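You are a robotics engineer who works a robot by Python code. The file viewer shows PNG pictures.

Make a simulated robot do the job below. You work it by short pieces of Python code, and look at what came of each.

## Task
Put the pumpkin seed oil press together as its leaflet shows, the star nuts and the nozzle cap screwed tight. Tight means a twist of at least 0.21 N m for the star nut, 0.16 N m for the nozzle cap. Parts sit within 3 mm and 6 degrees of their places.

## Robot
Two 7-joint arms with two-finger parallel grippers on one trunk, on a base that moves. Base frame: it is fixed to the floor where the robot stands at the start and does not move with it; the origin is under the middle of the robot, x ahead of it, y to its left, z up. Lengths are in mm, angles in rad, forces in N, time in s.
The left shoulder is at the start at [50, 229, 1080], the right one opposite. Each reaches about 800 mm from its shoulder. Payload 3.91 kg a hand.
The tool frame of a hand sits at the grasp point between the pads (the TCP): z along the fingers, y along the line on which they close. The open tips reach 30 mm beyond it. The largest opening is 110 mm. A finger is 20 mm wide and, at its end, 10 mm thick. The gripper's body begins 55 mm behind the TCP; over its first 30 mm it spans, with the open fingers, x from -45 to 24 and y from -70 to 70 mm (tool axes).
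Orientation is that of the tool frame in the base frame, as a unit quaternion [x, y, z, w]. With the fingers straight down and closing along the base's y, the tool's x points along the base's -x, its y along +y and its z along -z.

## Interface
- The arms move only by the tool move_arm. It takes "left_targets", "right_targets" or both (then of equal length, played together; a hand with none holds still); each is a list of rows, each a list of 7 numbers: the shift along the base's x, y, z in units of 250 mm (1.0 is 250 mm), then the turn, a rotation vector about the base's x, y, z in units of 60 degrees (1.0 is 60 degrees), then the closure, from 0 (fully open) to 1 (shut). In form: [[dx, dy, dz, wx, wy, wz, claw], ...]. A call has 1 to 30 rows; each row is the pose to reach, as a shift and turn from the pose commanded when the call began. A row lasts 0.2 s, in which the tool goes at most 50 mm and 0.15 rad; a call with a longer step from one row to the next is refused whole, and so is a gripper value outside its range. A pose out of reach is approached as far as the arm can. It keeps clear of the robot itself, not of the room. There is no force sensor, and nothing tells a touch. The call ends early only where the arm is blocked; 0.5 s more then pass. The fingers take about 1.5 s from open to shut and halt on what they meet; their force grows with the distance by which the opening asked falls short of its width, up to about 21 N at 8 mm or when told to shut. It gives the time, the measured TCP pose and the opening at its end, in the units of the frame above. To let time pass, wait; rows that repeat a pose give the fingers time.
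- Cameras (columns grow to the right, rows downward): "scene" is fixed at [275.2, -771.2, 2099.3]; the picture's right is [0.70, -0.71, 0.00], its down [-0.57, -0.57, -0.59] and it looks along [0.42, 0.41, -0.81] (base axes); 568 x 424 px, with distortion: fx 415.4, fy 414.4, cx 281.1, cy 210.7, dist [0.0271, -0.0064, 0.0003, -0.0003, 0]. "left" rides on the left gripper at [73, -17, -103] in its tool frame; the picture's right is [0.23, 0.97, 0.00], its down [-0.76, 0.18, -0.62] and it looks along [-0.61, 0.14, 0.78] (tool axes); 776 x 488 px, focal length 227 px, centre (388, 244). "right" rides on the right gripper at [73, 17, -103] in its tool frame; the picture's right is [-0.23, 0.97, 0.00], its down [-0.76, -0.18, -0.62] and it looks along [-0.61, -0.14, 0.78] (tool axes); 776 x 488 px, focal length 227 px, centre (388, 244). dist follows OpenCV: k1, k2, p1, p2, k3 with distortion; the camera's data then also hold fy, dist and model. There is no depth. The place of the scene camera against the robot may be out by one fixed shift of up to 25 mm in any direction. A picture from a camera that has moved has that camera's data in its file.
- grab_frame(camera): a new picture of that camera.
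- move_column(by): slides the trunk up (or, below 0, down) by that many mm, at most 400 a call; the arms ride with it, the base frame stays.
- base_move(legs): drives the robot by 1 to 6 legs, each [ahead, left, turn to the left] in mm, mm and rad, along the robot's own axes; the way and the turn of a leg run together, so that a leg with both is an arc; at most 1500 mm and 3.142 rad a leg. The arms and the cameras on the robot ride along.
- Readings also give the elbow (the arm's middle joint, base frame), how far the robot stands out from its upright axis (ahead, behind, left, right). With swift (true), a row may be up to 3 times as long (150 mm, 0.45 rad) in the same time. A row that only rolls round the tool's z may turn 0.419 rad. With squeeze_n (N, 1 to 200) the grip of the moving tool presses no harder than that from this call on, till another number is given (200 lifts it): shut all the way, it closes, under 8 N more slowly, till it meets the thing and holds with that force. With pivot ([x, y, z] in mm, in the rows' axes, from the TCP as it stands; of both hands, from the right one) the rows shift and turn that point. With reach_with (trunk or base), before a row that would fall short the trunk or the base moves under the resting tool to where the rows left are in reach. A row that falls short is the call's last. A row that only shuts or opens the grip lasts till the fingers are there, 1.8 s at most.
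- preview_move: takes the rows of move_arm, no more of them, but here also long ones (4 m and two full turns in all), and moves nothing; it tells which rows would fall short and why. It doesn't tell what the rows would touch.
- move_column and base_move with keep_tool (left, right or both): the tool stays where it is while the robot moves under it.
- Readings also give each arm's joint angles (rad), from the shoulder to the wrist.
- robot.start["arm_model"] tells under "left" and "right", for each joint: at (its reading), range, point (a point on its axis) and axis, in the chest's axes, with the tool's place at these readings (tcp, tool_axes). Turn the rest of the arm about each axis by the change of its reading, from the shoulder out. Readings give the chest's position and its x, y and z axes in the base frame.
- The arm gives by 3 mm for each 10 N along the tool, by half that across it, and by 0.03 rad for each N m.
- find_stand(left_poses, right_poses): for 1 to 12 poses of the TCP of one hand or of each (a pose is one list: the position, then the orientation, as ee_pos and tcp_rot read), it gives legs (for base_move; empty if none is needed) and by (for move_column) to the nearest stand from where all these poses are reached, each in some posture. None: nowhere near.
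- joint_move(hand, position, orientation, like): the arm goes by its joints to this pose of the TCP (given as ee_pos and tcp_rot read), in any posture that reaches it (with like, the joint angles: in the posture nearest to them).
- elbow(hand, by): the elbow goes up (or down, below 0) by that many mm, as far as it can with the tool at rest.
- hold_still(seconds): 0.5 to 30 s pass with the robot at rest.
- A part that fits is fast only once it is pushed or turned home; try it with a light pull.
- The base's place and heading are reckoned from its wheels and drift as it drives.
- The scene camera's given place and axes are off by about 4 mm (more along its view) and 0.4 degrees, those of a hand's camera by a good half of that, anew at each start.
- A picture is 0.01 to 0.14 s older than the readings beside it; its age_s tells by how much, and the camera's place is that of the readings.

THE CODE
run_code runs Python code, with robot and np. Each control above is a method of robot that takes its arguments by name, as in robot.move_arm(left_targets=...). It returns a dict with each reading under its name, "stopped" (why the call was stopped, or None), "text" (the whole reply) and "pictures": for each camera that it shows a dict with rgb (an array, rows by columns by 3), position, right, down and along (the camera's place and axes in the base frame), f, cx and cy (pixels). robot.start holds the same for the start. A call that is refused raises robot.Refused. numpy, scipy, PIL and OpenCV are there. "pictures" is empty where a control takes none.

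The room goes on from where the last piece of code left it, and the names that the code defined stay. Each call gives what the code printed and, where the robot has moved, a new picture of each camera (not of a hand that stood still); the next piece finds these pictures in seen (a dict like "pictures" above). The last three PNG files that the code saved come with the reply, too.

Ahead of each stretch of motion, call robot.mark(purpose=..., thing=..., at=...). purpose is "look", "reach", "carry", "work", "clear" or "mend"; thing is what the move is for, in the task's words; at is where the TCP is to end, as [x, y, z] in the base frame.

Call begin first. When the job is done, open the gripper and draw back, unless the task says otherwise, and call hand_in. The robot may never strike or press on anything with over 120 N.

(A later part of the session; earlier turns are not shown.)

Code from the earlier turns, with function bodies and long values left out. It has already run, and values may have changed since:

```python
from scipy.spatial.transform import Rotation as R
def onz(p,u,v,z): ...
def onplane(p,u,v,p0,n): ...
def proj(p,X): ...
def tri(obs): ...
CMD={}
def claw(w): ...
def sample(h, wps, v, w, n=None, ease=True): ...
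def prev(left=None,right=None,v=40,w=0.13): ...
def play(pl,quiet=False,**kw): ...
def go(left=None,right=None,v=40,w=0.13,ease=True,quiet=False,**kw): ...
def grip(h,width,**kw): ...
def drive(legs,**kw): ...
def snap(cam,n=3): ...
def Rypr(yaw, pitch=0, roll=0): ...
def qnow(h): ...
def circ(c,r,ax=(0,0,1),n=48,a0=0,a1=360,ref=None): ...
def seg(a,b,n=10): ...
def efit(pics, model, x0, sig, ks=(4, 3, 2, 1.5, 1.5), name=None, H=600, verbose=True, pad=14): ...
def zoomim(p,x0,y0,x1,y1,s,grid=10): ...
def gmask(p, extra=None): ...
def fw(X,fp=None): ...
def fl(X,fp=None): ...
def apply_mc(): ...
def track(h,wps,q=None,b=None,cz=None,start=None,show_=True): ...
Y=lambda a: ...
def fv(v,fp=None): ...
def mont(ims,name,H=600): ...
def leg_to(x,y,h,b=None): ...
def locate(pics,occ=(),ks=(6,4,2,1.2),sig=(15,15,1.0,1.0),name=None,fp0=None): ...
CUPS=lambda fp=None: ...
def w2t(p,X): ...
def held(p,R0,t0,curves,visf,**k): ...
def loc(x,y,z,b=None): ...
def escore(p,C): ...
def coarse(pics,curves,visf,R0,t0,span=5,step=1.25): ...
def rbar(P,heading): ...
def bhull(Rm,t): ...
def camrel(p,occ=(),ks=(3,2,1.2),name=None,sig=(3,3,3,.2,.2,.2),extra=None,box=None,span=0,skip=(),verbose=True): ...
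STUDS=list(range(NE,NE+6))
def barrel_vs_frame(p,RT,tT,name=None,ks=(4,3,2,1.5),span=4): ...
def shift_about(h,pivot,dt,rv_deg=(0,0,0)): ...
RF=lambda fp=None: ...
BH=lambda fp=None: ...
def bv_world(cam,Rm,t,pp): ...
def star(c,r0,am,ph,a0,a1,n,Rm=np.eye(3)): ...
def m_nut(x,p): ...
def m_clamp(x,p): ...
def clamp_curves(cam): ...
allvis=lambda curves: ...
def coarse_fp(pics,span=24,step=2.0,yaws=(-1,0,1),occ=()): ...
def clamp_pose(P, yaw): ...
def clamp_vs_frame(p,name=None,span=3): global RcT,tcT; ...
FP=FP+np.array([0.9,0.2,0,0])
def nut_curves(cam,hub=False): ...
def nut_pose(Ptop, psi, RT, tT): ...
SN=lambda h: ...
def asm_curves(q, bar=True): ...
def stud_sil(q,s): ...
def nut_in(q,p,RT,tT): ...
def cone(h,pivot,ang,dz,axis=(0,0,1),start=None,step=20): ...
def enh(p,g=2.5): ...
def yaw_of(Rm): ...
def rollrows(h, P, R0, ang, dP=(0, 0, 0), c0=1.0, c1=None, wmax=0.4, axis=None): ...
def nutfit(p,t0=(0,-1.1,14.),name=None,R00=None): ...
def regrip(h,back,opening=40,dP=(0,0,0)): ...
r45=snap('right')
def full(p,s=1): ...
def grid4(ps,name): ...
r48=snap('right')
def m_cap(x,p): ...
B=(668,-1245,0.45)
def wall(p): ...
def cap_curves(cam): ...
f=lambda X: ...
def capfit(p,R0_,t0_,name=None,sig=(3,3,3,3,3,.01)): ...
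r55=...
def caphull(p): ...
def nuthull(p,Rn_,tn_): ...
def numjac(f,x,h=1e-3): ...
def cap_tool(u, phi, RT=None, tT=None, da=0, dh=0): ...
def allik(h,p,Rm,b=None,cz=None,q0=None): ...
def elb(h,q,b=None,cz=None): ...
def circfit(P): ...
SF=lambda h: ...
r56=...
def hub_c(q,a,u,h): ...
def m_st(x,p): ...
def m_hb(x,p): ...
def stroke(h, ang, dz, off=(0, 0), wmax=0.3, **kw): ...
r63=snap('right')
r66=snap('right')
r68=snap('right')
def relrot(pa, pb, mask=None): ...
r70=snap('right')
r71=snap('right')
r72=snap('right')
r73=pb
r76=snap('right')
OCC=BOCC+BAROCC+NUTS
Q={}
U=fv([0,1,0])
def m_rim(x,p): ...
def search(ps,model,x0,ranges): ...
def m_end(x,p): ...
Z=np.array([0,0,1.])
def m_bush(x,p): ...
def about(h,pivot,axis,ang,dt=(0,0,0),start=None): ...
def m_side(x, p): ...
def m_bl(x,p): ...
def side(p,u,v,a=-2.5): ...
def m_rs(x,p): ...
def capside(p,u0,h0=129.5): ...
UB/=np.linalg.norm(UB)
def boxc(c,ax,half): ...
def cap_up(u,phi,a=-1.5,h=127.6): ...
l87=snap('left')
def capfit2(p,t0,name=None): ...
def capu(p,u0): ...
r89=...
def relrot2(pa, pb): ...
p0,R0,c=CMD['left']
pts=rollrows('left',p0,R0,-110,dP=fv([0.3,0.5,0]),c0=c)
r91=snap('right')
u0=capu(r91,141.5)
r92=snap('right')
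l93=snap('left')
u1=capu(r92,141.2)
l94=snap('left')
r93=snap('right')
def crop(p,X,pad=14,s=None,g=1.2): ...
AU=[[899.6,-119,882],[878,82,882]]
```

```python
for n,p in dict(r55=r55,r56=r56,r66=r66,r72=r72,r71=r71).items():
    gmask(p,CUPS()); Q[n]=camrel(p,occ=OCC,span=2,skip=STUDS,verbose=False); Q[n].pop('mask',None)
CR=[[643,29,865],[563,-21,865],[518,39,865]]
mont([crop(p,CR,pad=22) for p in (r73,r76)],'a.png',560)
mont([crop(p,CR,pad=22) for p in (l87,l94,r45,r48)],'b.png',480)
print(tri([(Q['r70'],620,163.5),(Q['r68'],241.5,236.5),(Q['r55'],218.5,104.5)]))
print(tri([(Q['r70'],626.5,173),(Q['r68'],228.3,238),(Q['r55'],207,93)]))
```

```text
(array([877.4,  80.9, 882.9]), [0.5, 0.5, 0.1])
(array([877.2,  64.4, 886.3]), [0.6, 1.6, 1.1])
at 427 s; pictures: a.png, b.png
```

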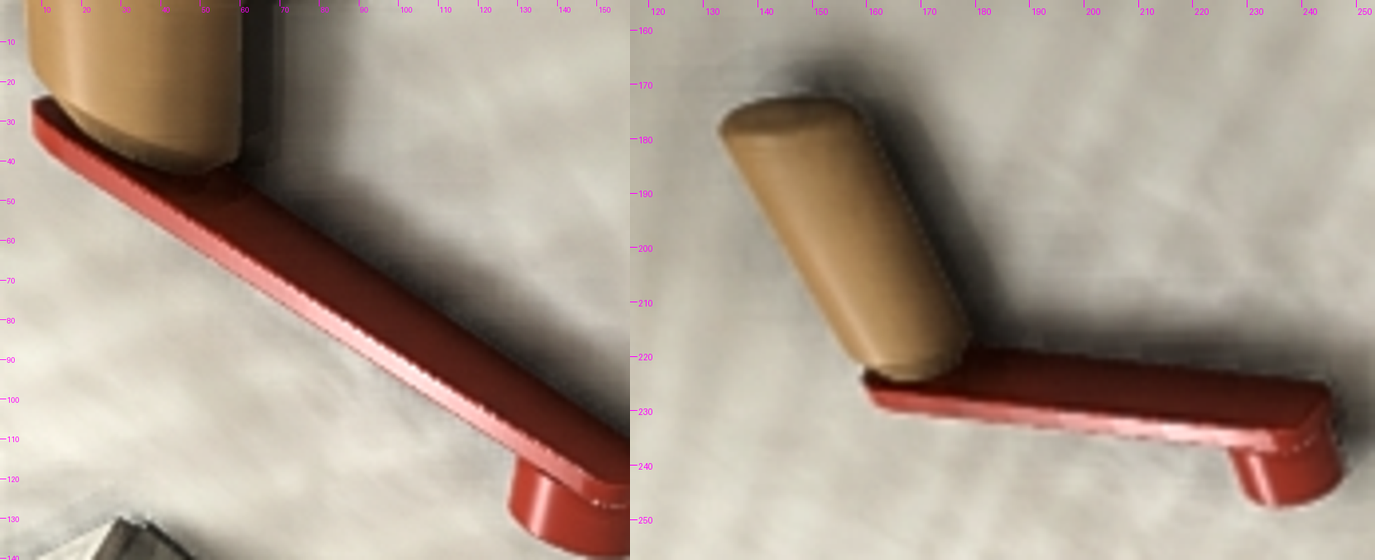

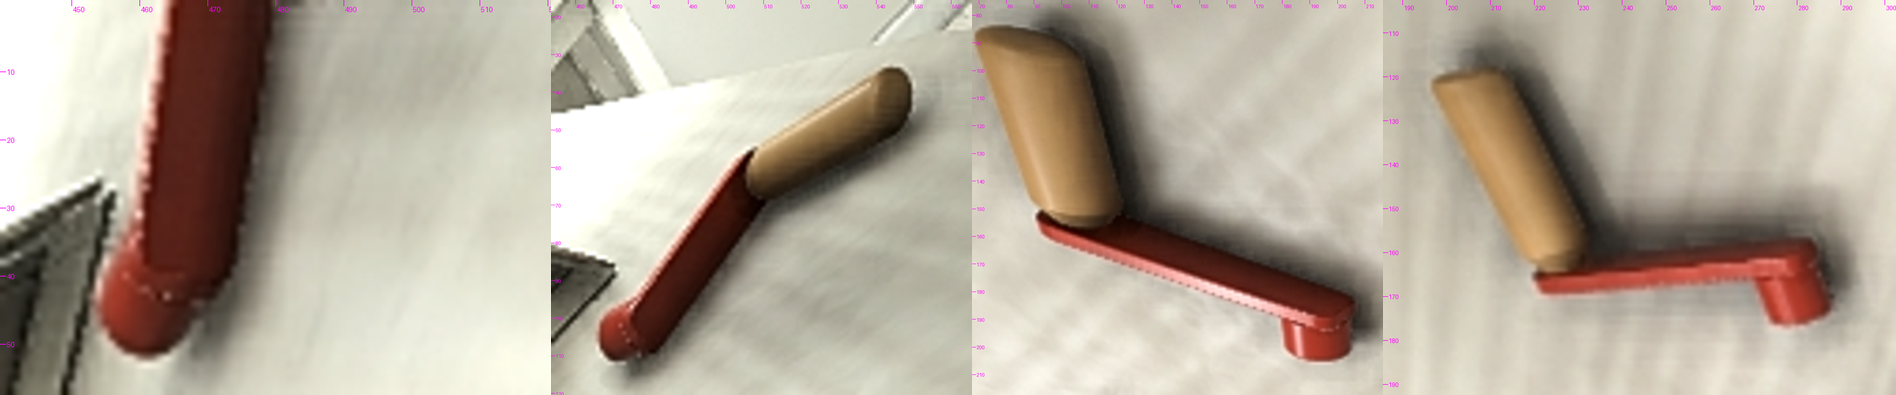

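```python
AE=np.array([877.4,80.9,882.5]); AT=np.array([899.6,-119,882.5]); ad=(AT-AE)/np.linalg.norm(AT-AE); print(ad,np.degrees(np.arctan2(ad[1],ad[0])))
HP=tri([(Q['r70'],745,62),(Q['r68'],283,290),(Q['r55'],193,167)]); print(HP)
AG=AT-ad*100
ql=np.array([1.6,0.7,-1.4,1.4,-1.4,1.7,-2.5]); qr=qnow('right')
def chk(h,P,Rm,b,cz,q0,tag=''):
    out=[q for q in allik(h,np.array(P,float),Rm,b,cz,q0) if np.sign(q[5])==np.sign(q0[5]) and np.sign(q[4])==np.sign(q0[4])]
    print(tag,[(np.round(q,2).tolist(),elb(h,q,b,cz).round().tolist()) for q in out][:2])
for b in [(245,-20,-0.5),(240,20,-0.45)]:
    cz=1180; print(b)
    chk('left',AG+[0,0,15],Y(276),b,cz,ql,'pick')
    chk('left',fw([0,-140,142]),Y(96),b,cz,ql,'ins0')
    chk('left',fw([0,-50,142]),Y(96),b,cz,ql,'ins1')
    chk('left',[951,141,935],Y(6),b,cz,ql,'hopper')
    chk('left',fw([0,42,240]),Y(6),b,cz,ql,'hopper place')
    chk('right',[545,5,880],Y(127),b,cz,qr,'crank handle')
    chk('right',[545,5,880],Y(-53),b,cz,qr,'crank handle')
    chk('right',[590,-5,880],Y(32),b,cz,qr,'crank arm')
```

```text
[ 0.1 -1.   0. ] -83.66295412678845
(array([955.7, 130.6, 921.6]), [3.6, 3.4, 2.7])
(245, -20, -0.5)
pick [([0.96, 0.57, -0.7, 1.18, -2.24, 1.78, 2.49], [673.0, 184.0, 1038.0])]
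ins0 [([-0.29, 2.13, -0.05, 2.01, -1.18, 1.03, -0.57], [582.0, 356.0, 1332.0])]
ins1 [([0.97, 1.77, -1.04, 1.99, -1.49, 1.47, -0.72], [519.0, 442.0, 1213.0])]
hopper [([1.54, 0.95, -1.73, 0.99, -1.49, 1.41, -2.5], [686.0, 275.0, 1171.0])]
hopper place [([1.71, 1.85, -1.33, 1.83, -1.51, 1.93, -2.56], [484.0, 456.0, 1175.0])]
crank handle [([0.7, -0.31, -1.31, 1.59, 0.67, -1.99, -1.14], [401.0, -236.0, 963.0])]
crank handle [([0.7, -0.31, -1.31, 1.59, 0.67, -1.99, 2.0], [401.0, -236.0, 963.0])]
crank arm [([0.68, -0.38, -1.17, 1.42, 0.53, -1.98, 0.32], [403.0, -216.0, 966.0])]
(240, 20, -0.45)
pick [([1.06, 0.37, -0.75, 0.96, -2.32, 1.74, 2.45], [665.0, 178.0, 1050.0]), ([1.79, 0.31, -2.55, 0.96, -0.78, 1.03, 2.44], [687.0, 153.0, 1229.0])]
ins0 [([1.8, 1.28, -1.82, 1.94, -1.52, 1.52, -0.37], [606.0, 421.0, 1199.0])]
ins1 [([-0.19, 2.03, -0.1, 1.97, -1.25, 1.13, -0.66], [547.0, 436.0, 1308.0])]
hopper [([1.51, 0.75, -1.66, 0.85, -1.52, 1.44, -2.49], [686.0, 278.0, 1163.0])]
hopper place [([0.77, 1.83, -0.6, 1.86, -1.34, 1.7, -2.45], [484.0, 493.0, 1241.0])]
crank handle [([0.75, -0.16, -1.27, 1.7, 0.74, -1.99, -1.12], [405.0, -238.0, 962.0])]
crank handle [([0.75, -0.16, -1.27, 1.7, 0.74, -1.99, 2.02], [405.0, -238.0, 962.0])]
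crank arm [([0.73, -0.22, -1.14, 1.54, 0.63, -1.99, 0.35], [408.0, -219.0, 963.0])]
at 427 s; pictures: none, as the robot has not moved
```

```python
c0=onz(r93,394.5,195.5,881); print(c0)
xb=efit([r93],m_bush,[c0[0],c0[1],851,11,30,16.4,10.7,7.7],[3,3,0.05,2,2,1,0.7,0.7],ks=(3,2,1.5,1.2),name='a.png',H=600)
xb2=efit([r93,Q['r69'],Q['r67']],m_bush,xb,[3,3,2,2,2,1,0.5,0.5],ks=(2,1.5,1.2),name='b.png',H=400)
print(w2t(r93,[xb[0],xb[1],xb[2]+xb[3]]))
```

```text
[560.  373.9 881. ]
fit [559.03, 373.55, 851.0, 11.7, 31.69, 16.9, 11.36, 8.47] sd [0.23, 0.21, 0.05, 0.58, 0.7, 0.22, 0.18, 0.11] med px [0.19] [65]
fit [557.96, 373.86, 852.0, 11.87, 32.49, 16.24, 10.62, 8.24] sd [0.08, 0.08, 0.41, 0.38, 0.43, 0.14, 0.09, 0.09] med px [0.22, 0.35, 0.51] [66, 52, 55]
[-1.4  2.7 68.2]
at 427 s; pictures: a.png, b.png
```

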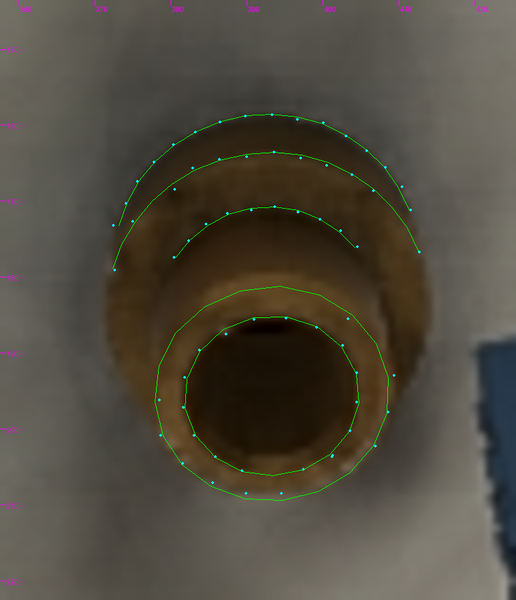

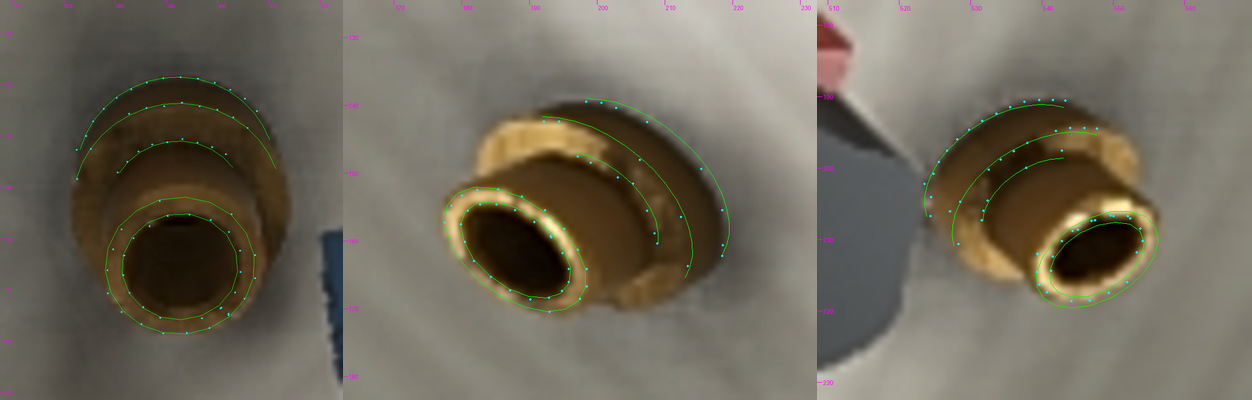

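```python
pr,Rr_,_=CMD['right']; tg=pr+Rr_@np.array([-1.3,3.8,34.2])
pl0,Rl0,cl=CMD['left']
robot.mark(purpose='reach',thing='bush',at=[float(x) for x in tg])
ptsR=sample('right',[(tg,Rr_,claw(34))],14,0.13); ptsR+=[(tg,Rr_,claw(34))]
ptsL=sample('left',[(pl0+UB*46,Rl0,cl)],18,0.13,n=len(ptsR))
r=play({'left':ptsL,'right':ptsR[:len(ptsL)] if len(ptsL)<=len(ptsR) else ptsR+[ptsR[-1]]*(len(ptsL)-len(ptsR))},quiet=True)
grip('right',0)
r94=snap('right'); l95=snap('left'); apply_mc()
BF,BH,BRF,BRS,BRI=11.8,31.7,16.7,11.2,8.3
def bush_curves(cam):
    # origin at the middle of the flange's outer face, z toward the sleeve's end
    a=np.degrees(np.arctan2(cam[1],cam[0])); a=round(a/6)*6
    if cam[2]>BH: return [circ([0,0,0],BRF,n=16,a0=a-60,a1=a+60),circ([0,0,BF],BRF,n=16,a0=a-60,a1=a+60),circ([0,0,BF],BRS,n=10,a0=a-50,a1=a+50),circ([0,0,BH],BRS,n=12,a0=a+110,a1=a+250),circ([0,0,BH],BRI,n=18)]
    return [circ([0,0,0],BRF,n=16,a0=a-60,a1=a+60),circ([0,0,BF],BRF,n=16,a0=a-60,a1=a+60)]
RbT,tbT=held(r94,np.array([[1,0,0],[0,-1,0],[0,0,-1.]]),np.array([0,-1.1,45.8]),bush_curves,allvis(bush_curves),sig=(2,2,2,1,1,.01),ks=(3,2,1.2),name='a.png',H=500); print(tbT,RbT[:,2])
```

```text
t 429.8 stopped None base [228.2, 212.7, 0.111] chest z 1178.1
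  left [719.9 517.1 980.3] err [-2.6  0.5 -0.3] 0.2deg w 59.5 elbow [405.8, 681.8, 1043.5] q [0.878, 0.819, -0.969, 1.021, -0.4, 1.471, -2.803]
  right [558.3 373.4 893.6] err [-0.5 -2.9 -1. ] 0.2deg w 22.8 elbow [595.2, 73.8, 1109.3] q [1.34, -0.093, -1.646, 1.534, 1.346, -1.506, 2.299]
pfit d [-0.67, 0.5, -0.17, 0.26, -0.19, -0.0] sd [0.35, 0.23, 0.91, 0.6, 0.51, 0.01] med 0.27 n 39
[-0.7 -1.6 46. ] [-0.  0. -1.]
at 430 s; pictures: scene, right, left, a.png
```

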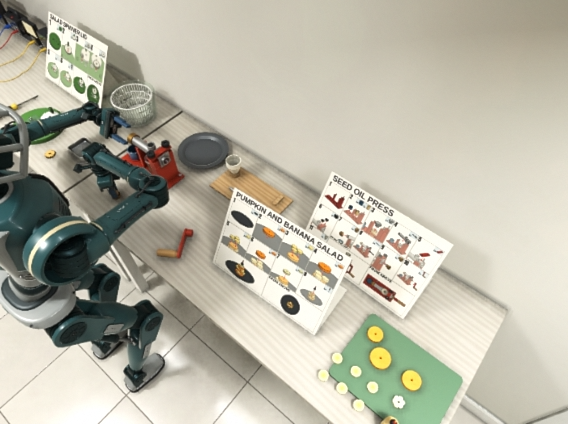

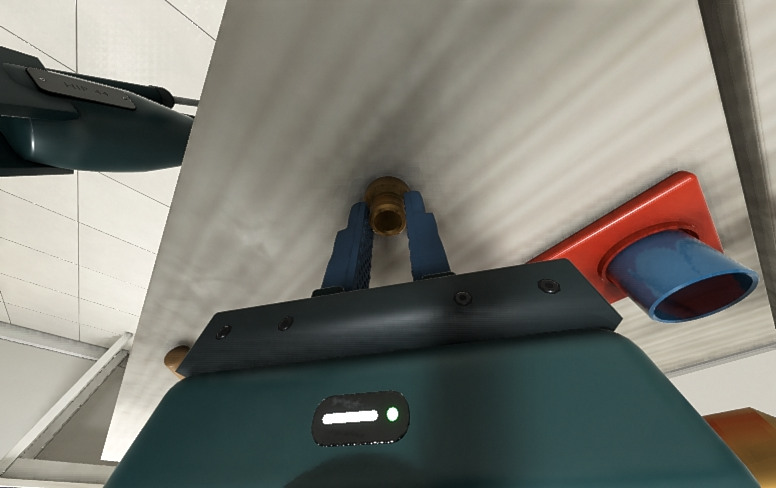

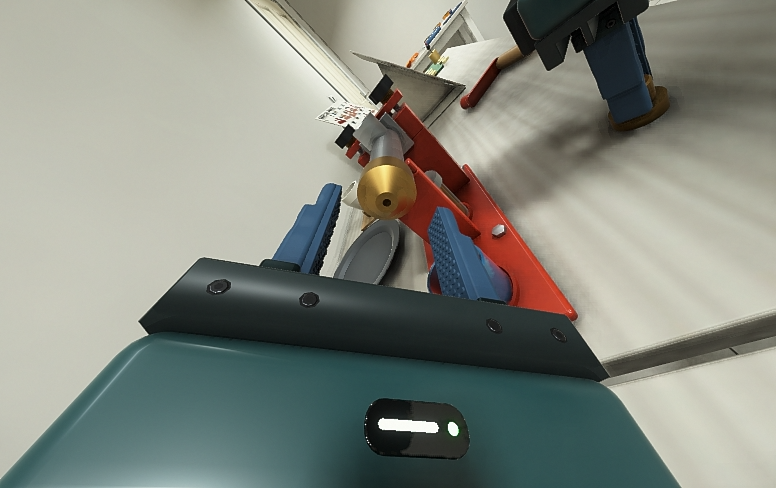

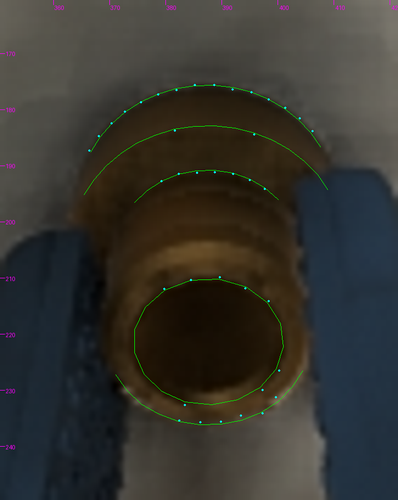

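```python
def smooth(n):
    t=np.arange(1,n+1)/n; return t*t*(3-2*t)*0.6+0.4*t
def decomp(Rm):
    z=Rm[:,2]; pitch=np.degrees(np.arccos(-z[2])); yaw=np.degrees(np.arctan2(z[1],z[0]))
    roll=np.degrees(R.from_matrix(Rypr(yaw,pitch,0).T@Rm).as_rotvec()[2]); return yaw,pitch,roll
pl0,Rl0,cl=CMD['left']; pr0,Rr0,_=CMD['right']
yl,pl1,rl=decomp(Rl0); print(yl,pl1,rl,yaw_of(Rr0))
PL=loc(400,250,1160); PR=loc(320,130,1030)
N=26; S=smooth(N)
ptsL=[]; ptsR=[]
for s in S:
    zs=1-(1-s)**2
    P=pl0+(PL-pl0)*s*s; P[2]=pl0[2]+(PL[2]-pl0[2])*zs
    ptsL.append((P,Rypr(yl,pl1*(1-s),rl+(yl-156-rl)*s),cl))
    s2=np.clip((s-0.08)/0.92,0,1); P=pr0+(PR-pr0)*s2; P[2]=pr0[2]+(PR[2]-pr0[2])*zs
    ptsR.append((P,Rypr(78,90*s2,(78-yaw_of(Rr0))*(1-s2)),1.0))
track('left',ptsL[4::5]+[ptsL[-1]]); track('right',ptsR[4::5]+[ptsR[-1]])
def hull(h,P,Rm):
    sy=1 if h=='right' else -1
    X=[[0,0,45],[0,35,30],[0,-35,30],[24,70,-55],[24,-70,-55],[-45,70,-55],[-45,-70,-55],[30,75,-95],[30,-75,-95],[95,20*sy,-105],[85,20*sy,-130],[0,0,-135],[0,0,-190],[0,0,-60],[0,0,0]]
    return P+np.array(X,float)@Rm.T
print([int(np.linalg.norm(hull('left',a[0],a[1])[:,None]-hull('right',b[0],b[1])[None],axis=2).min()) for a,b in zip(ptsL,ptsR)])
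def bowl_clear(X):
    L=fl(X); d=np.hypot(L[:,0]-167,L[:,1]-387)-101; return np.hypot(np.maximum(d,0),np.maximum(L[:,2]-113,0)).min()
print([int(bowl_clear(hull('left',a[0],a[1]))) for a in ptsL])
print(max(R.from_matrix(a[1]@b[1].T).magnitude() for a,b in zip(ptsL[1:],ptsL)))
```

```text
-83.52706130231651 89.77082956235911 -119.99932321459133 -30.999999999999954
left [ 720.2  516.4 1025.7] [1.04, 0.94, -1.07, 1.2, -0.51, 1.38, -2.35] err 0.0 elbow [ 399.4  704.2 1087.7]
left [ 707.1  515.2 1084.6] [1.34, 1.04, -1.21, 1.4, -0.75, 1.37, -1.59] err 0.0 elbow [ 394.1  720.4 1145.6]
left [ 677.8  512.6 1131.2] [1.64, 1.04, -1.33, 1.56, -1.01, 1.53, -0.77] err 0.0 elbow [ 395.4  721.2 1194.9]
left [ 637.5  509.  1154.6] [1.85, 1.01, -1.42, 1.73, -1.16, 1.73, -0.07] err 0.0 elbow [ 397.8  715.4 1230.4]
left [ 602.5  505.9 1159.9] [1.95, 0.98, -1.49, 1.87, -1.22, 1.86, 0.39] err 0.0 elbow [ 399.1  709.9 1250.6]
left [ 598.   505.5 1160. ] [1.97, 0.98, -1.49, 1.89, -1.22, 1.88, 0.45] err 0.0 elbow [ 399.3  709.2 1252.8]
right [557.2 376.4 928.7] [1.39, -0.06, -1.59, 1.62, 1.35, -1.49, 2.22] err 0.0 elbow [ 600.2   62.  1121.4]
right [550.8 376.6 973.1] [1.41, 0.13, -1.55, 1.92, 1.18, -1.23, 1.91] err 0.0 elbow [ 609.6    3.  1128.4]
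right [ 543.6  376.9 1008.3] [1.38, 0.31, -1.59, 2.16, 0.8, -0.9, 1.62] err 0.0 elbow [ 605.6  -53.1 1121.9]
right [ 536.9  377.1 1025.9] [1.21, 0.43, -1.62, 2.24, 0.19, -0.65, 1.42] err 0.0 elbow [ 585.   -88.7 1074. ]
right [ 532.4  377.3 1030. ] [0.96, 0.46, -1.55, 2.21, -0.31, -0.48, 1.3] err 0.0 elbow [ 549.7 -102.9 1013.7]
right [ 531.8  377.3 1030. ] [0.92, 0.46, -1.54, 2.2, -0.37, -0.45, 1.29] err 0.0 elbow [ 543.6 -103.7 1005.4]
[103, 102, 102, 102, 102, 104, 106, 108, 112, 117, 122, 128, 135, 142, 150, 157, 164, 160, 154, 148, 142, 136, 131, 127, 123, 120]
[75, 80, 86, 92, 99, 107, 114, 122, 130, 139, 148, 158, 168, 179, 191, 204, 215, 220, 226, 232, 238, 244, 250, 256, 260, 264]
0.13025065133219285
at 430 s; pictures: none, as the robot has not moved
```

```python
robot.mark(purpose='carry',thing='bush',at=[float(x) for x in PR])
r=play({'left':ptsL,'right':ptsR})
if not r['stopped'] and r['right_width']>21:
    robot.mark(purpose='reach',thing='auger',at=[float(x) for x in AG+[0,0,15]])
    r=drive([leg_to(240,-5,-0.48)])
    l96=snap('left'); r95=snap('right'); apply_mc()
```

```text
t 436.0 stopped None base [228.2, 212.7, 0.111] chest z 1176.0
  left [ 597.2  506.2 1158.5] err [-0.8  0.7 -1.5] 0.3deg w 59.5 elbow [393.3, 709.8, 1257.7] q [2.026, 0.969, -1.567, 1.892, -1.197, 1.84, 0.436]
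  right [ 531.7  374.8 1030. ] err [-0.1 -2.5  0. ] 0.4deg w 22.8 elbow [545.1, -105.7, 1004.6] q [0.925, 0.48, -1.534, 2.218, -0.354, -0.463, 1.281]
t 438.8 stopped None base [240.0, -4.3, -0.48] chest z 1176.9
  left [ 709.3   31.  1158.2] err [0. 0. 0.] 0.0deg w 59.5 elbow [658.7, 314.6, 1260.7] q [2.026, 0.969, -1.567, 1.892, -1.197, 1.84, 0.436]
  right [ 582.5  -37.3 1031. ] err [0. 0. 0.] 0.0deg w 22.8 elbow [325.6, -443.8, 1007.6] q [0.925, 0.478, -1.536, 2.22, -0.354, -0.464, 1.281]
at 439 s; pictures: scene, right, left
```

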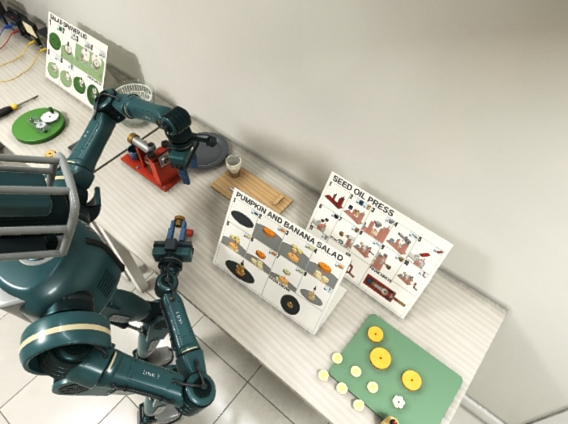

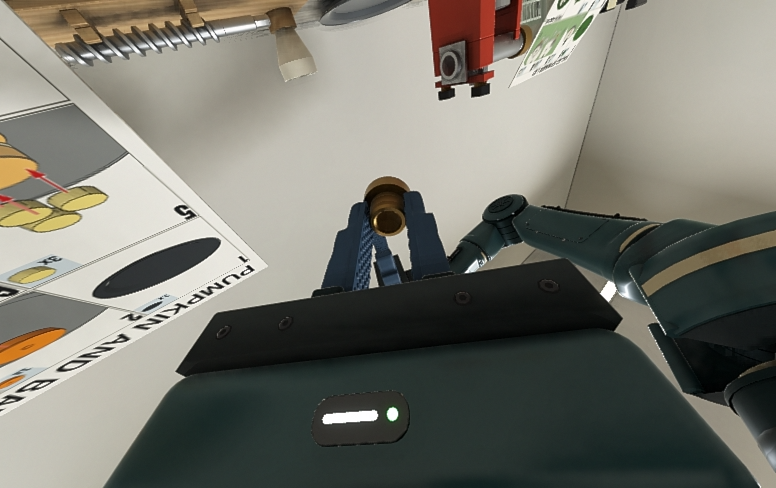

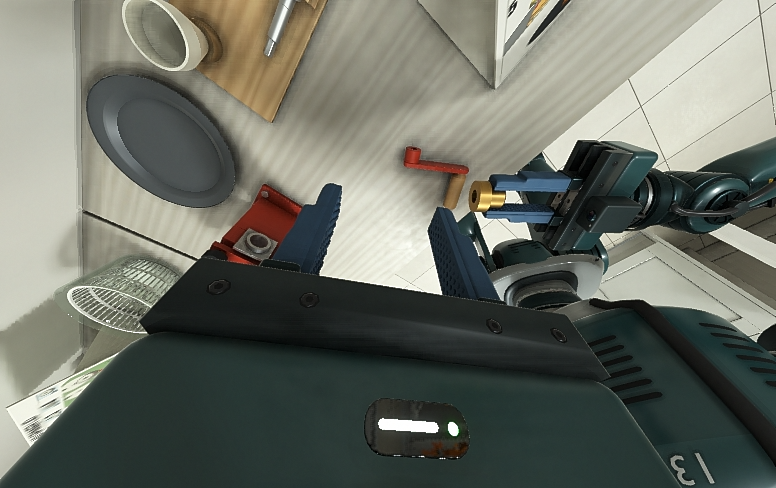

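```python
FP_S0=FP.copy()
gmask(l96); gmask(r95)
fp=coarse_fp([l96,r95],span=10,step=1.25,yaws=(-0.7,0,0.7),occ=OCC); print(fp)
fp=locate([l96,r95],occ=OCC,ks=(3,2,1.2),name='a.png',fp0=fp)
mont([zoomim(r95,45,0,330,90,4.5),zoomim(l96,245,0,315,70,5.8)],'b.png',400)
```

```text
[747.2 300.  853.3   5.2]
FP [747.37, 300.25, 854.95, 5.62] med 0.18 n 81
at 439 s; pictures: a.png, b.png
```

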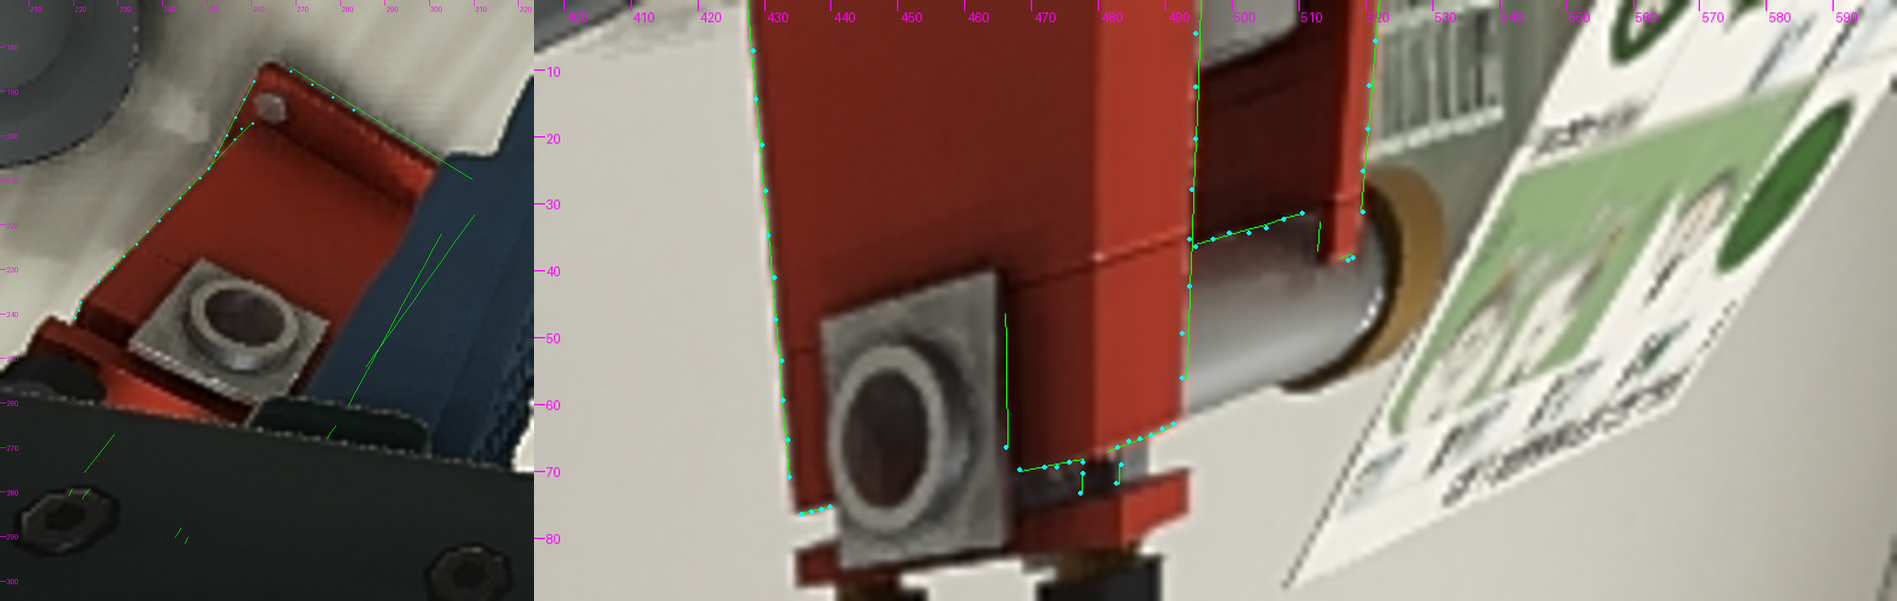

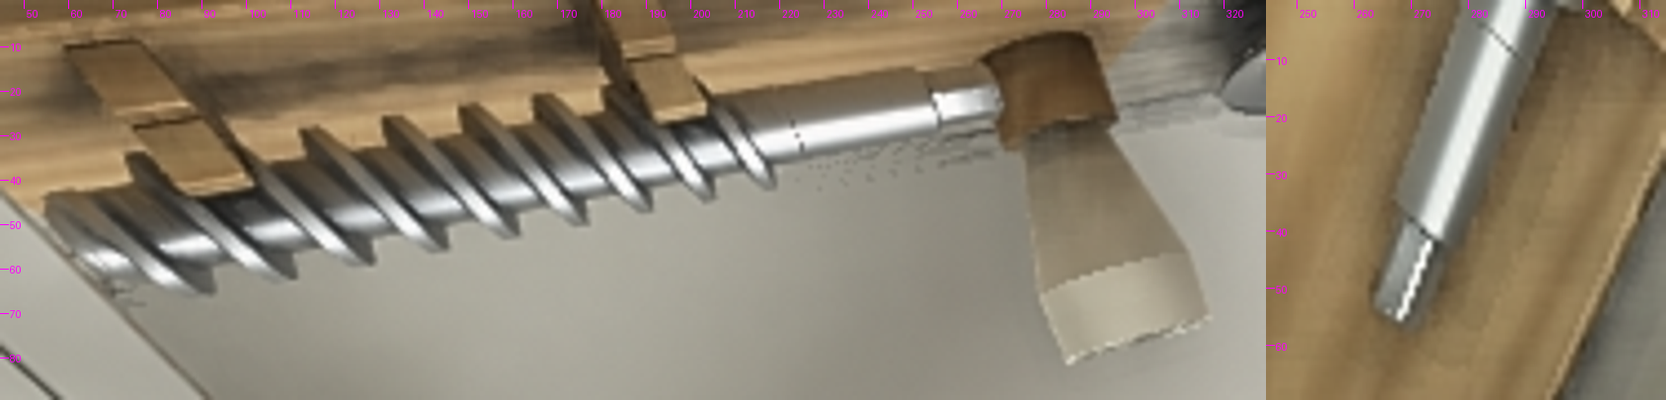

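```python
FP[:]=[747.3,300.3,854.3,5.7]
mv=lambda X:fw(fl(np.array(X,float),FP_S0))
AE=mv([877.4,80.9,882.5]); AT=mv([899.6,-119,882.5]); ad=(AT-AE)/np.linalg.norm(AT-AE); an=np.cross(ad,Z); print(AE,AT)
print('hex end l96',onz(l96,267,54,AE[2]),onz(l96,272.5,38.5,AE[2]))
def sz(p,u,v):
    X=onplane(p,u,v,AE,an); return np.round([(X-AE)@ad,X[2]],1)
for n,uv in dict(hexend=(269.5,21),step_b=(251,14.5),step_t=(256,28),line=(223.5,30),f_top1=(218,42),f_top2=(204,45),f_top3=(191,47),f_top7=(128,59),f_top8=(110,62.5),f_top9=(91,66),f_bot=(166,20.5),f_bot2=(114,28),f_bot3=(74,34),core_b=(145,30),core_t=(152,47.5),cr1=(186,13),cr1b=(202,12),cr2=(75,28),cr2b=(90,26),tip=(55,47)).items(): print(n,sz(r95,*uv))
def m_stub(x,p):
    a,u,h,ri,ro=x; c=fw([a,u,h]); return [circ(c,ri,U,n=24),circ(c,ro,U,n=24)]
U=fv([0,1,0])
xs=efit([l96,r95],m_stub,[0,-31,127.4,12.5,17],[2,2,2,1,1],ks=(2,1.5,1.2),name='a.png',H=450)
```

```text
[877.9  78.2 883.5] [ 899.4 -121.7  883.5]
hex end l96 [877.9  81.2 883.5] [880.1  62.6 883.5]
hexend [ -2.5 883.6]
step_b [ 16.2 875.5]
step_t [ 17.2 887.6]
line [ 54.1 884.5]
f_top1 [ 66.2 893.5]
f_top2 [ 81.9 893.7]
f_top3 [ 95.4 893.4]
f_top7 [155.3 893.4]
f_top8 [170.6 893.4]
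f_top9 [185.9 893.4]
f_bot [103.6 870.3]
f_bot2 [148.9 870.3]
f_bot3 [179.8 870.4]
core_b [126.1 874.8]
core_t [129.9 888.2]
cr1 [ 82. 867.]
cr1b [ 66.4 867.9]
cr2 [176.  866.7]
cr2b [164.9 866.8]
tip [198.8 876.8]
fit [1.03, -29.89, 128.25, 12.53, 16.84] sd [0.24, 0.31, 0.15, 0.15, 0.15] med px [0.45, 0.11] [18, 48]
at 439 s; pictures: a.png
```

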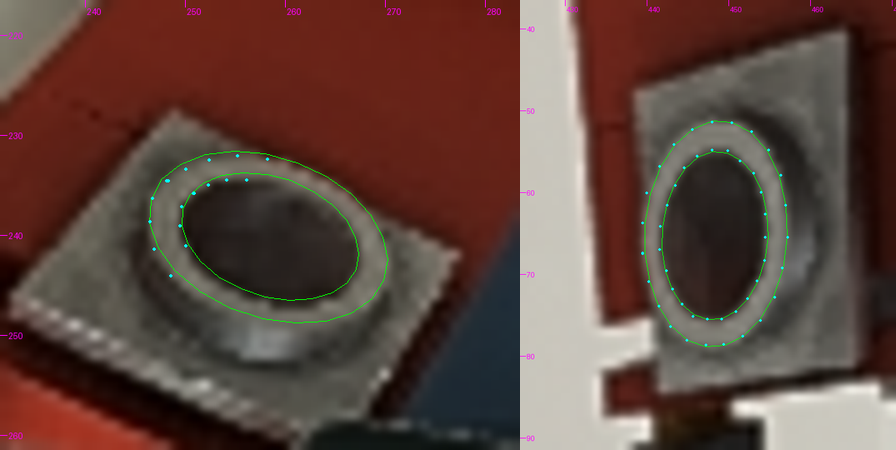

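```python
print('stand foot',onz(l96,420,0,850),onz(l96,495,87,850))
AE[2]=AT[2]=882.3
AG=AE+ad*105
psA=np.degrees(np.arctan2(ad[1],ad[0]))%360; print(psA,AG)
p0,R0,_=CMD['left']; ps0=yaw_of(R0); print(ps0)
c=claw(46)
wl=[(np.array([800,30,1130.]),Y(185),claw(52)),(np.array([868,0,1050.]),Y(245),c),(AG+[0,0,85],Y(psA),c),(AG+[0,0,52],Y(psA),c,20)]
track('left',wl+[(AG+[0,0,14],Y(psA))])
r=prev(left=wl,w=0.14)
if 'short' not in r['text']:
    robot.mark(purpose='reach',thing='auger',at=[float(x) for x in AG+[0,0,14]])
    r=go(left=wl,w=0.14)
    l97=snap('left'); r96=snap('right'); apply_mc()
```

```text
stand foot [778.  -94.1 850. ] [ 629.8 -116.   850. ]
276.13704587321155 [889.2 -26.2 882.3]
121.84653985938617
left [ 800.   30. 1130.] [1.99, 0.9, -1.71, 1.58, -1.31, 1.76, 1.25] err 0.0 elbow [ 666.2  292.2 1258.6]
left [ 868.    0. 1050.] [1.84, 0.74, -1.82, 1.28, -1.37, 1.57, 2.13] err 0.0 elbow [ 688.   240.8 1236.2]
left [889.2 -26.2 967.3] [1.69, 0.63, -1.87, 1.12, -1.38, 1.41, 2.62] err 0.0 elbow [ 698.6  202.2 1201.5]
left [889.2 -26.2 934.3] [1.63, 0.62, -1.88, 1.1, -1.4, 1.35, 2.62] err 0.0 elbow [ 699.7  198.9 1186.5]
left [889.2 -26.2 896.3] [1.56, 0.6, -1.89, 1.06, -1.42, 1.28, 2.61] err 0.0 elbow [ 700.1  192.9 1168.2]
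23 rows: every row is in reach
t 443.8 stopped None base [240.0, -4.5, -0.48] chest z 1174.8
  left [892.5 -24.4 934.8] err [3.3 1.8 0.5] 0.2deg w 45.8 elbow [702.9, 198.5, 1183.9] q [1.63, 0.611, -1.871, 1.098, -1.401, 1.361, 2.613]
  right [ 582.6  -37.6 1031. ] err [ 0.1 -0.3  0. ] 0.2deg w 22.8 elbow [327.4, -446.3, 1006.9] q [0.93, 0.478, -1.536, 2.222, -0.349, -0.468, 1.281]
at 444 s; pictures: scene, left
```

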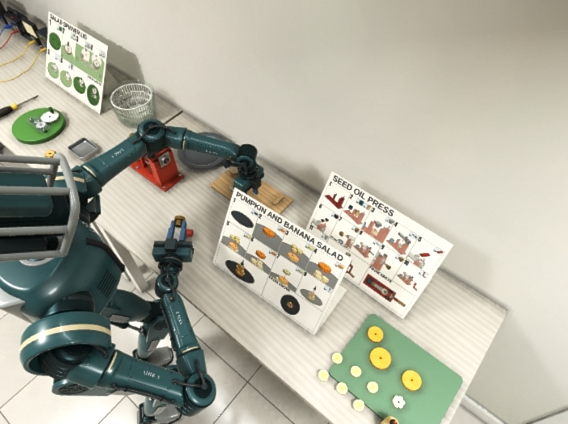

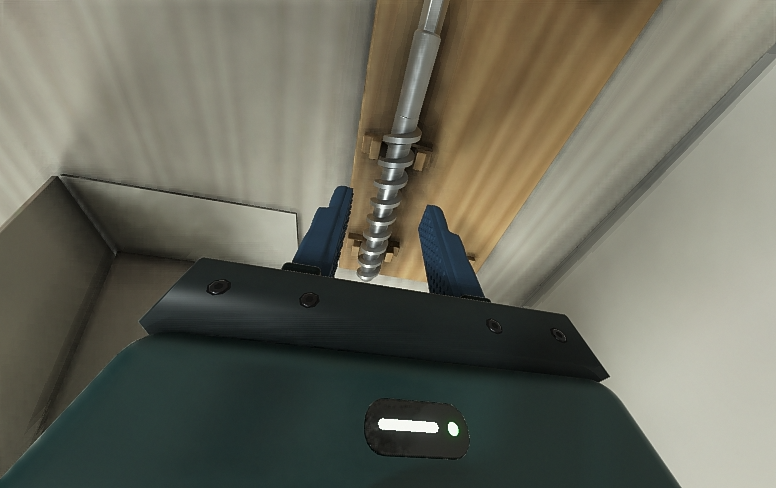

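```python
mont([zoomim(enh(l97,1.3),380,0,460,150,6),zoomim(enh(l97,1.3),345,130,435,290,5.6)],'a.png',900)
```

```text
at 444 s; pictures: a.png
```

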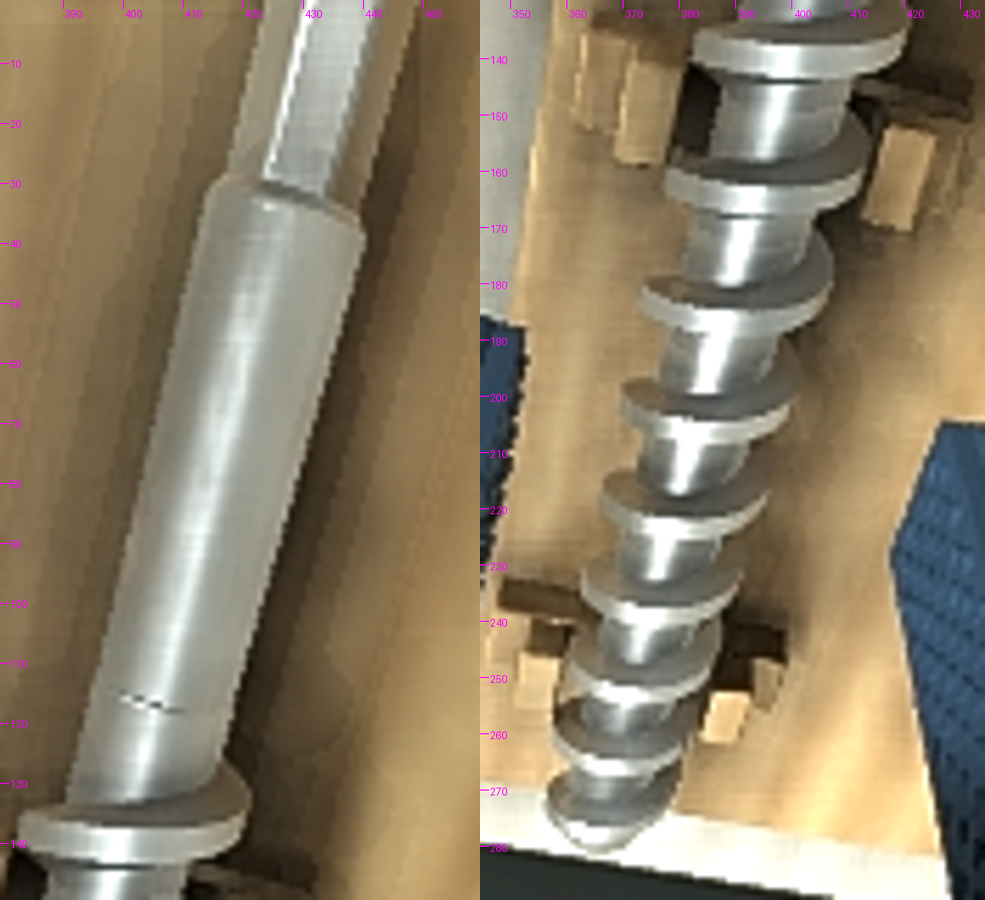

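```python
def lsil(cam,s0,s1,r,n=8):
    # silhouette lines of a cylinder along local x
    d=np.array([0,cam[1],cam[2]]); D=np.linalg.norm(d); e=d/D; f=np.cross([1,0,0],e); c=r/D; s=np.sqrt(1-c*c)
    return [seg(np.array([s0,0,0])+r*(c*e+k*s*f),np.array([s1,0,0])+r*(c*e+k*s*f),n) for k in (-1,1)]
def aug_curves_p(cam,P,ks=range(8),hand=1):
    s0,pit,t,rf,rs=P; a=np.degrees(np.arctan2(cam[1],cam[2])); a=round(a/5)*5
    th=np.radians(np.linspace(a-72,a+72,11)); out=lsil(cam,19,56,rs,12)
    for k in ks:
        for e in (-1,1):
            out.append(np.c_[s0+pit*(k+hand*th/(2*np.pi))+e*t/2,rf*np.sin(th),rf*np.cos(th)])
    return out
RA0=np.array([ad,np.cross(Z,ad),Z]).T
def m_aug(x,p,hand=1):
    Rm=RA0@R.from_euler('z',x[2],degrees=True).as_matrix(); t=AG+RA0@[0,x[0],x[1]]-Rm[:,0]*105
    if p['cam']=='right': t=t+RA0@[x[8],0,x[9]]
    cam=(p['position']-t)@Rm
    return [c@Rm.T+t for c in aug_curves_p(cam,x[3:8],hand=hand)]
for hand in (1,-1):
    m=lambda x,p:m_aug(x,p,hand)
    best=(-1,None)
    for dy in np.arange(-5,5.1,1):
        for s0 in np.arange(60,72,1.):
            x=np.array([dy,0,0,s0,15,3,11.4,7.2,0,0]); s=escore(l97,m(x,l97))
            if s>best[0]: best=(s,x)
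    print(hand,best)
    if hand==1 or best[0]>B[0]: B=best+(hand,)
HAND=B[2]; m=lambda x,p:m_aug(x,p,HAND)
xa=efit([l97],m,B[1],[3,0.3,1,2,.3,1,.5,.5,.01,.01],ks=(2,1.5,1.2),name='a.png',H=1000)
```

```text
1 (np.float64(2042.9467022579745), array([ 2. ,  0. ,  0. , 62. , 15. ,  3. , 11.4,  7.2,  0. ,  0. ]))
-1 (np.float64(2657.257162059564), array([ 2. ,  0. ,  0. , 64. , 15. ,  3. , 11.4,  7.2,  0. ,  0. ]))
fit [1.12, -0.0, -0.32, 64.58, 15.0, 3.28, 11.38, 6.95, 0.0, 0.0] sd [0.08, 0.3, 0.06, 0.09, 0.04, 0.08, 0.14, 0.06, 0.01, 0.01] med px [0.13] [190]
at 444 s; pictures: a.png
```

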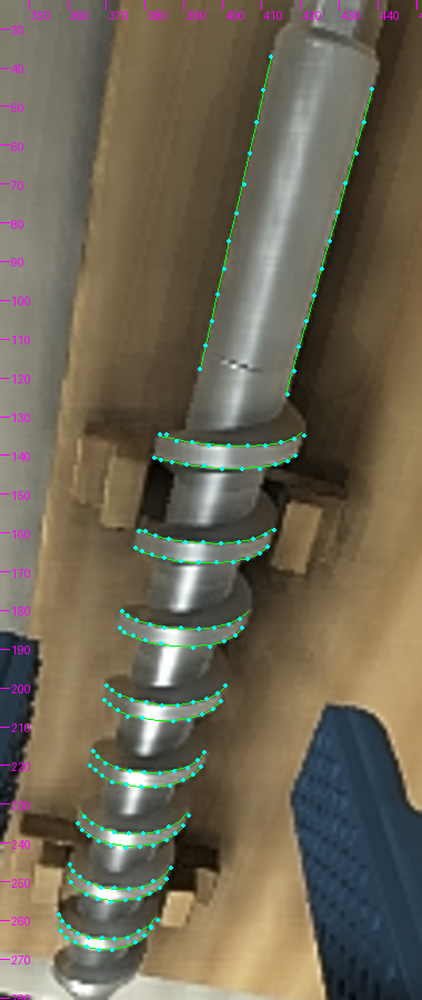

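```python
AP=np.array([xa[3],15.0,3.3,11.4,7.0])
def aug_curves(cam): return aug_curves_p(cam,AP,ks=range(9),hand=-1)
RA=RA0@R.from_euler('z',xa[2],degrees=True).as_matrix(); tA=AG+RA0@[0,xa[0],xa[1]]-RA[:,0]*105
gp=tA+RA[:,0]*105.9; X=w2t(l97,gp); print(X)
d=w2t(l97,gp+RA[:,0]*50)-X; print(d/50)
p0,R0,_=CMD['left']
dyaw=np.arctan2(-d[1],-d[0]); Rn=R0@R.from_rotvec([0,0,dyaw]).as_matrix(); print(np.degrees(dyaw))
tg=p0+R0@(X-np.array([0,0.75,14]))
pts=sample('left',[(tg,Rn,claw(36))],14,0.13); pts+=[(tg,Rn,claw(36)),(tg,Rn,1.0)]
r=play({'left':pts})
l98=snap('left'); r97=snap('right'); apply_mc()
RaT=np.array([[-1,0,0],[0,1,0],[0,0,-1.]]); taT=np.array([105.9,0.75,14])
def augvis(cam,Rm,t,p):
    out=[]
    for c in aug_curves(cam):
        uv=proj(p,c@Rm.T+t); X=c@Rm.T+t
        ok=(uv[:,1]>3)&(uv[:,1]<259+(uv[:,0]-202)*0.151-4)
        if p['cam']=='left': ok&=~((np.abs(X[:,0]+5)<30)&(np.abs(X[:,1]-0.75)>9))
        out.append(ok)
    return out
def augfit(p,R0_,t0_,name=None,sig=(2,2,2,1,1.5,1)):
    c=np.array([105.9,0,0]); cur=lambda cam:[x-c for x in aug_curves(cam+c)]; vf=lambda cam,Rm,t,q:augvis(cam+c,Rm,t-Rm@c,q)
    Rm,t=held(p,R0_,t0_+R0_@c,cur,vf,sig=sig,ks=(3,2,1.2),name=name,H=900)
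    print('grip point in tool',t,'axis',np.round(Rm[:,0],4).tolist(),'up',np.round(Rm[:,2],3).tolist()); return Rm,t-Rm@c
RaT,taT=augfit(l98,RaT,taT,'a.png')
```

```text
[-0.6  0.4 50.9]
[-1. -0. -0.]
0.032573833097275656
t 445.7 stopped None base [240.0, -4.5, -0.48] chest z 1174.8
  left [890.3 -25.8 899.1] err [1.4 1.  1.7] 0.2deg w 22.6 elbow [703.7, 197.4, 1167.0] q [1.564, 0.592, -1.878, 1.066, -1.421, 1.299, 2.608]
  right [ 582.7  -37.5 1030.9] err [ 0.2 -0.2 -0.1] 0.1deg w 22.8 elbow [327.4, -446.3, 1006.9] q [0.93, 0.478, -1.536, 2.222, -0.349, -0.468, 1.281]
pfit d [-0.31, -0.15, -0.72, 0.02, -0.32, -0.07] sd [0.22, 0.17, 0.29, 0.99, 0.31, 0.15] med 0.11 n 101
grip point in tool [ 0.3  0.6 14.7] axis [-1.0, -0.0013, -0.0057] up [0.006, -0.0, -1.0]
at 446 s; pictures: scene, left, a.png
```

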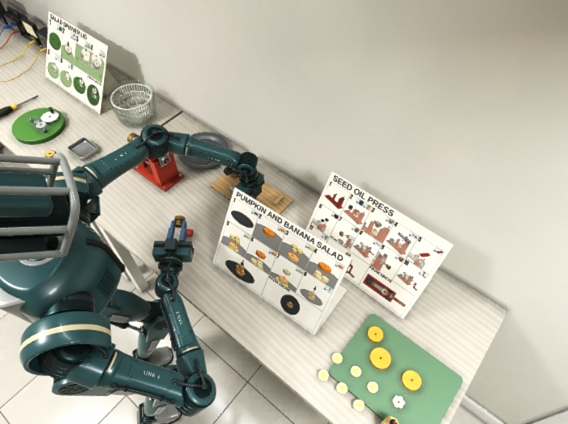

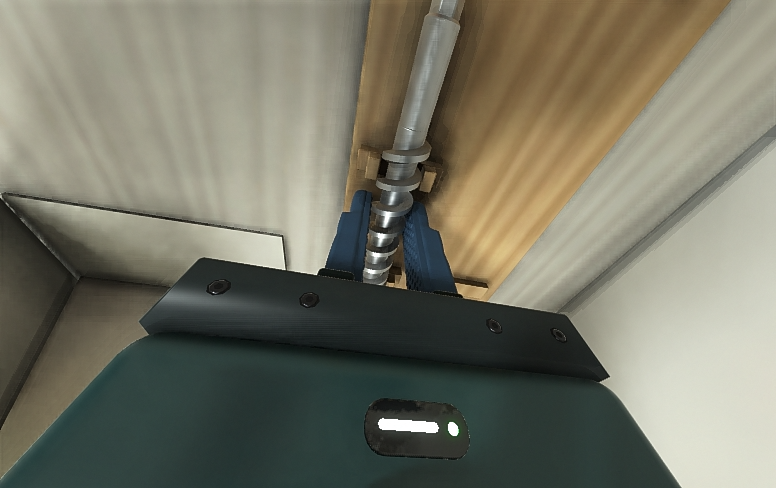

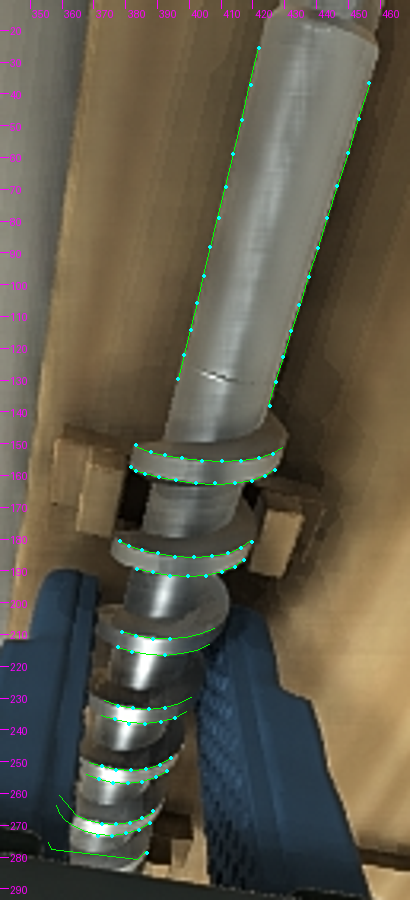

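```python
p0,R0,_=CMD['left']
Rins=Y(FP[3]+90); Pins=fw([1.0,-30-97-14,128.0+14.7])
robot.mark(purpose='carry',thing='auger',at=[float(x) for x in Pins])
r=go(left=[(p0+[0,0,32],R0,1.0,12)])
l99=snap('left'); r98=snap('right'); apply_mc()
RaT,taT=augfit(l99,RaT,taT)
```

```text
t 447.0 stopped None base [240.0, -4.5, -0.48] chest z 1174.8
  left [889.8 -24.6 929.2] err [ 0.9  2.2 -0.2] 0.4deg w 22.6 elbow [702.5, 197.7, 1184.6] q [1.618, 0.609, -1.864, 1.094, -1.408, 1.358, 2.615]
  right [ 582.9  -37.6 1030.9] err [ 0.4 -0.3 -0.1] 0.1deg w 22.8 elbow [327.4, -446.3, 1006.9] q [0.93, 0.478, -1.536, 2.222, -0.349, -0.468, 1.281]
pfit d [0.0, 0.01, 0.0, 0.01, -0.01, 0.04] sd [0.22, 0.17, 0.29, 0.99, 0.31, 0.15] med 0.12 n 103
grip point in tool [ 0.3  0.6 14.7] axis [-1.0, -0.0005, -0.0059] up [0.006, -0.001, -1.0]
at 447 s; pictures: scene, left
```

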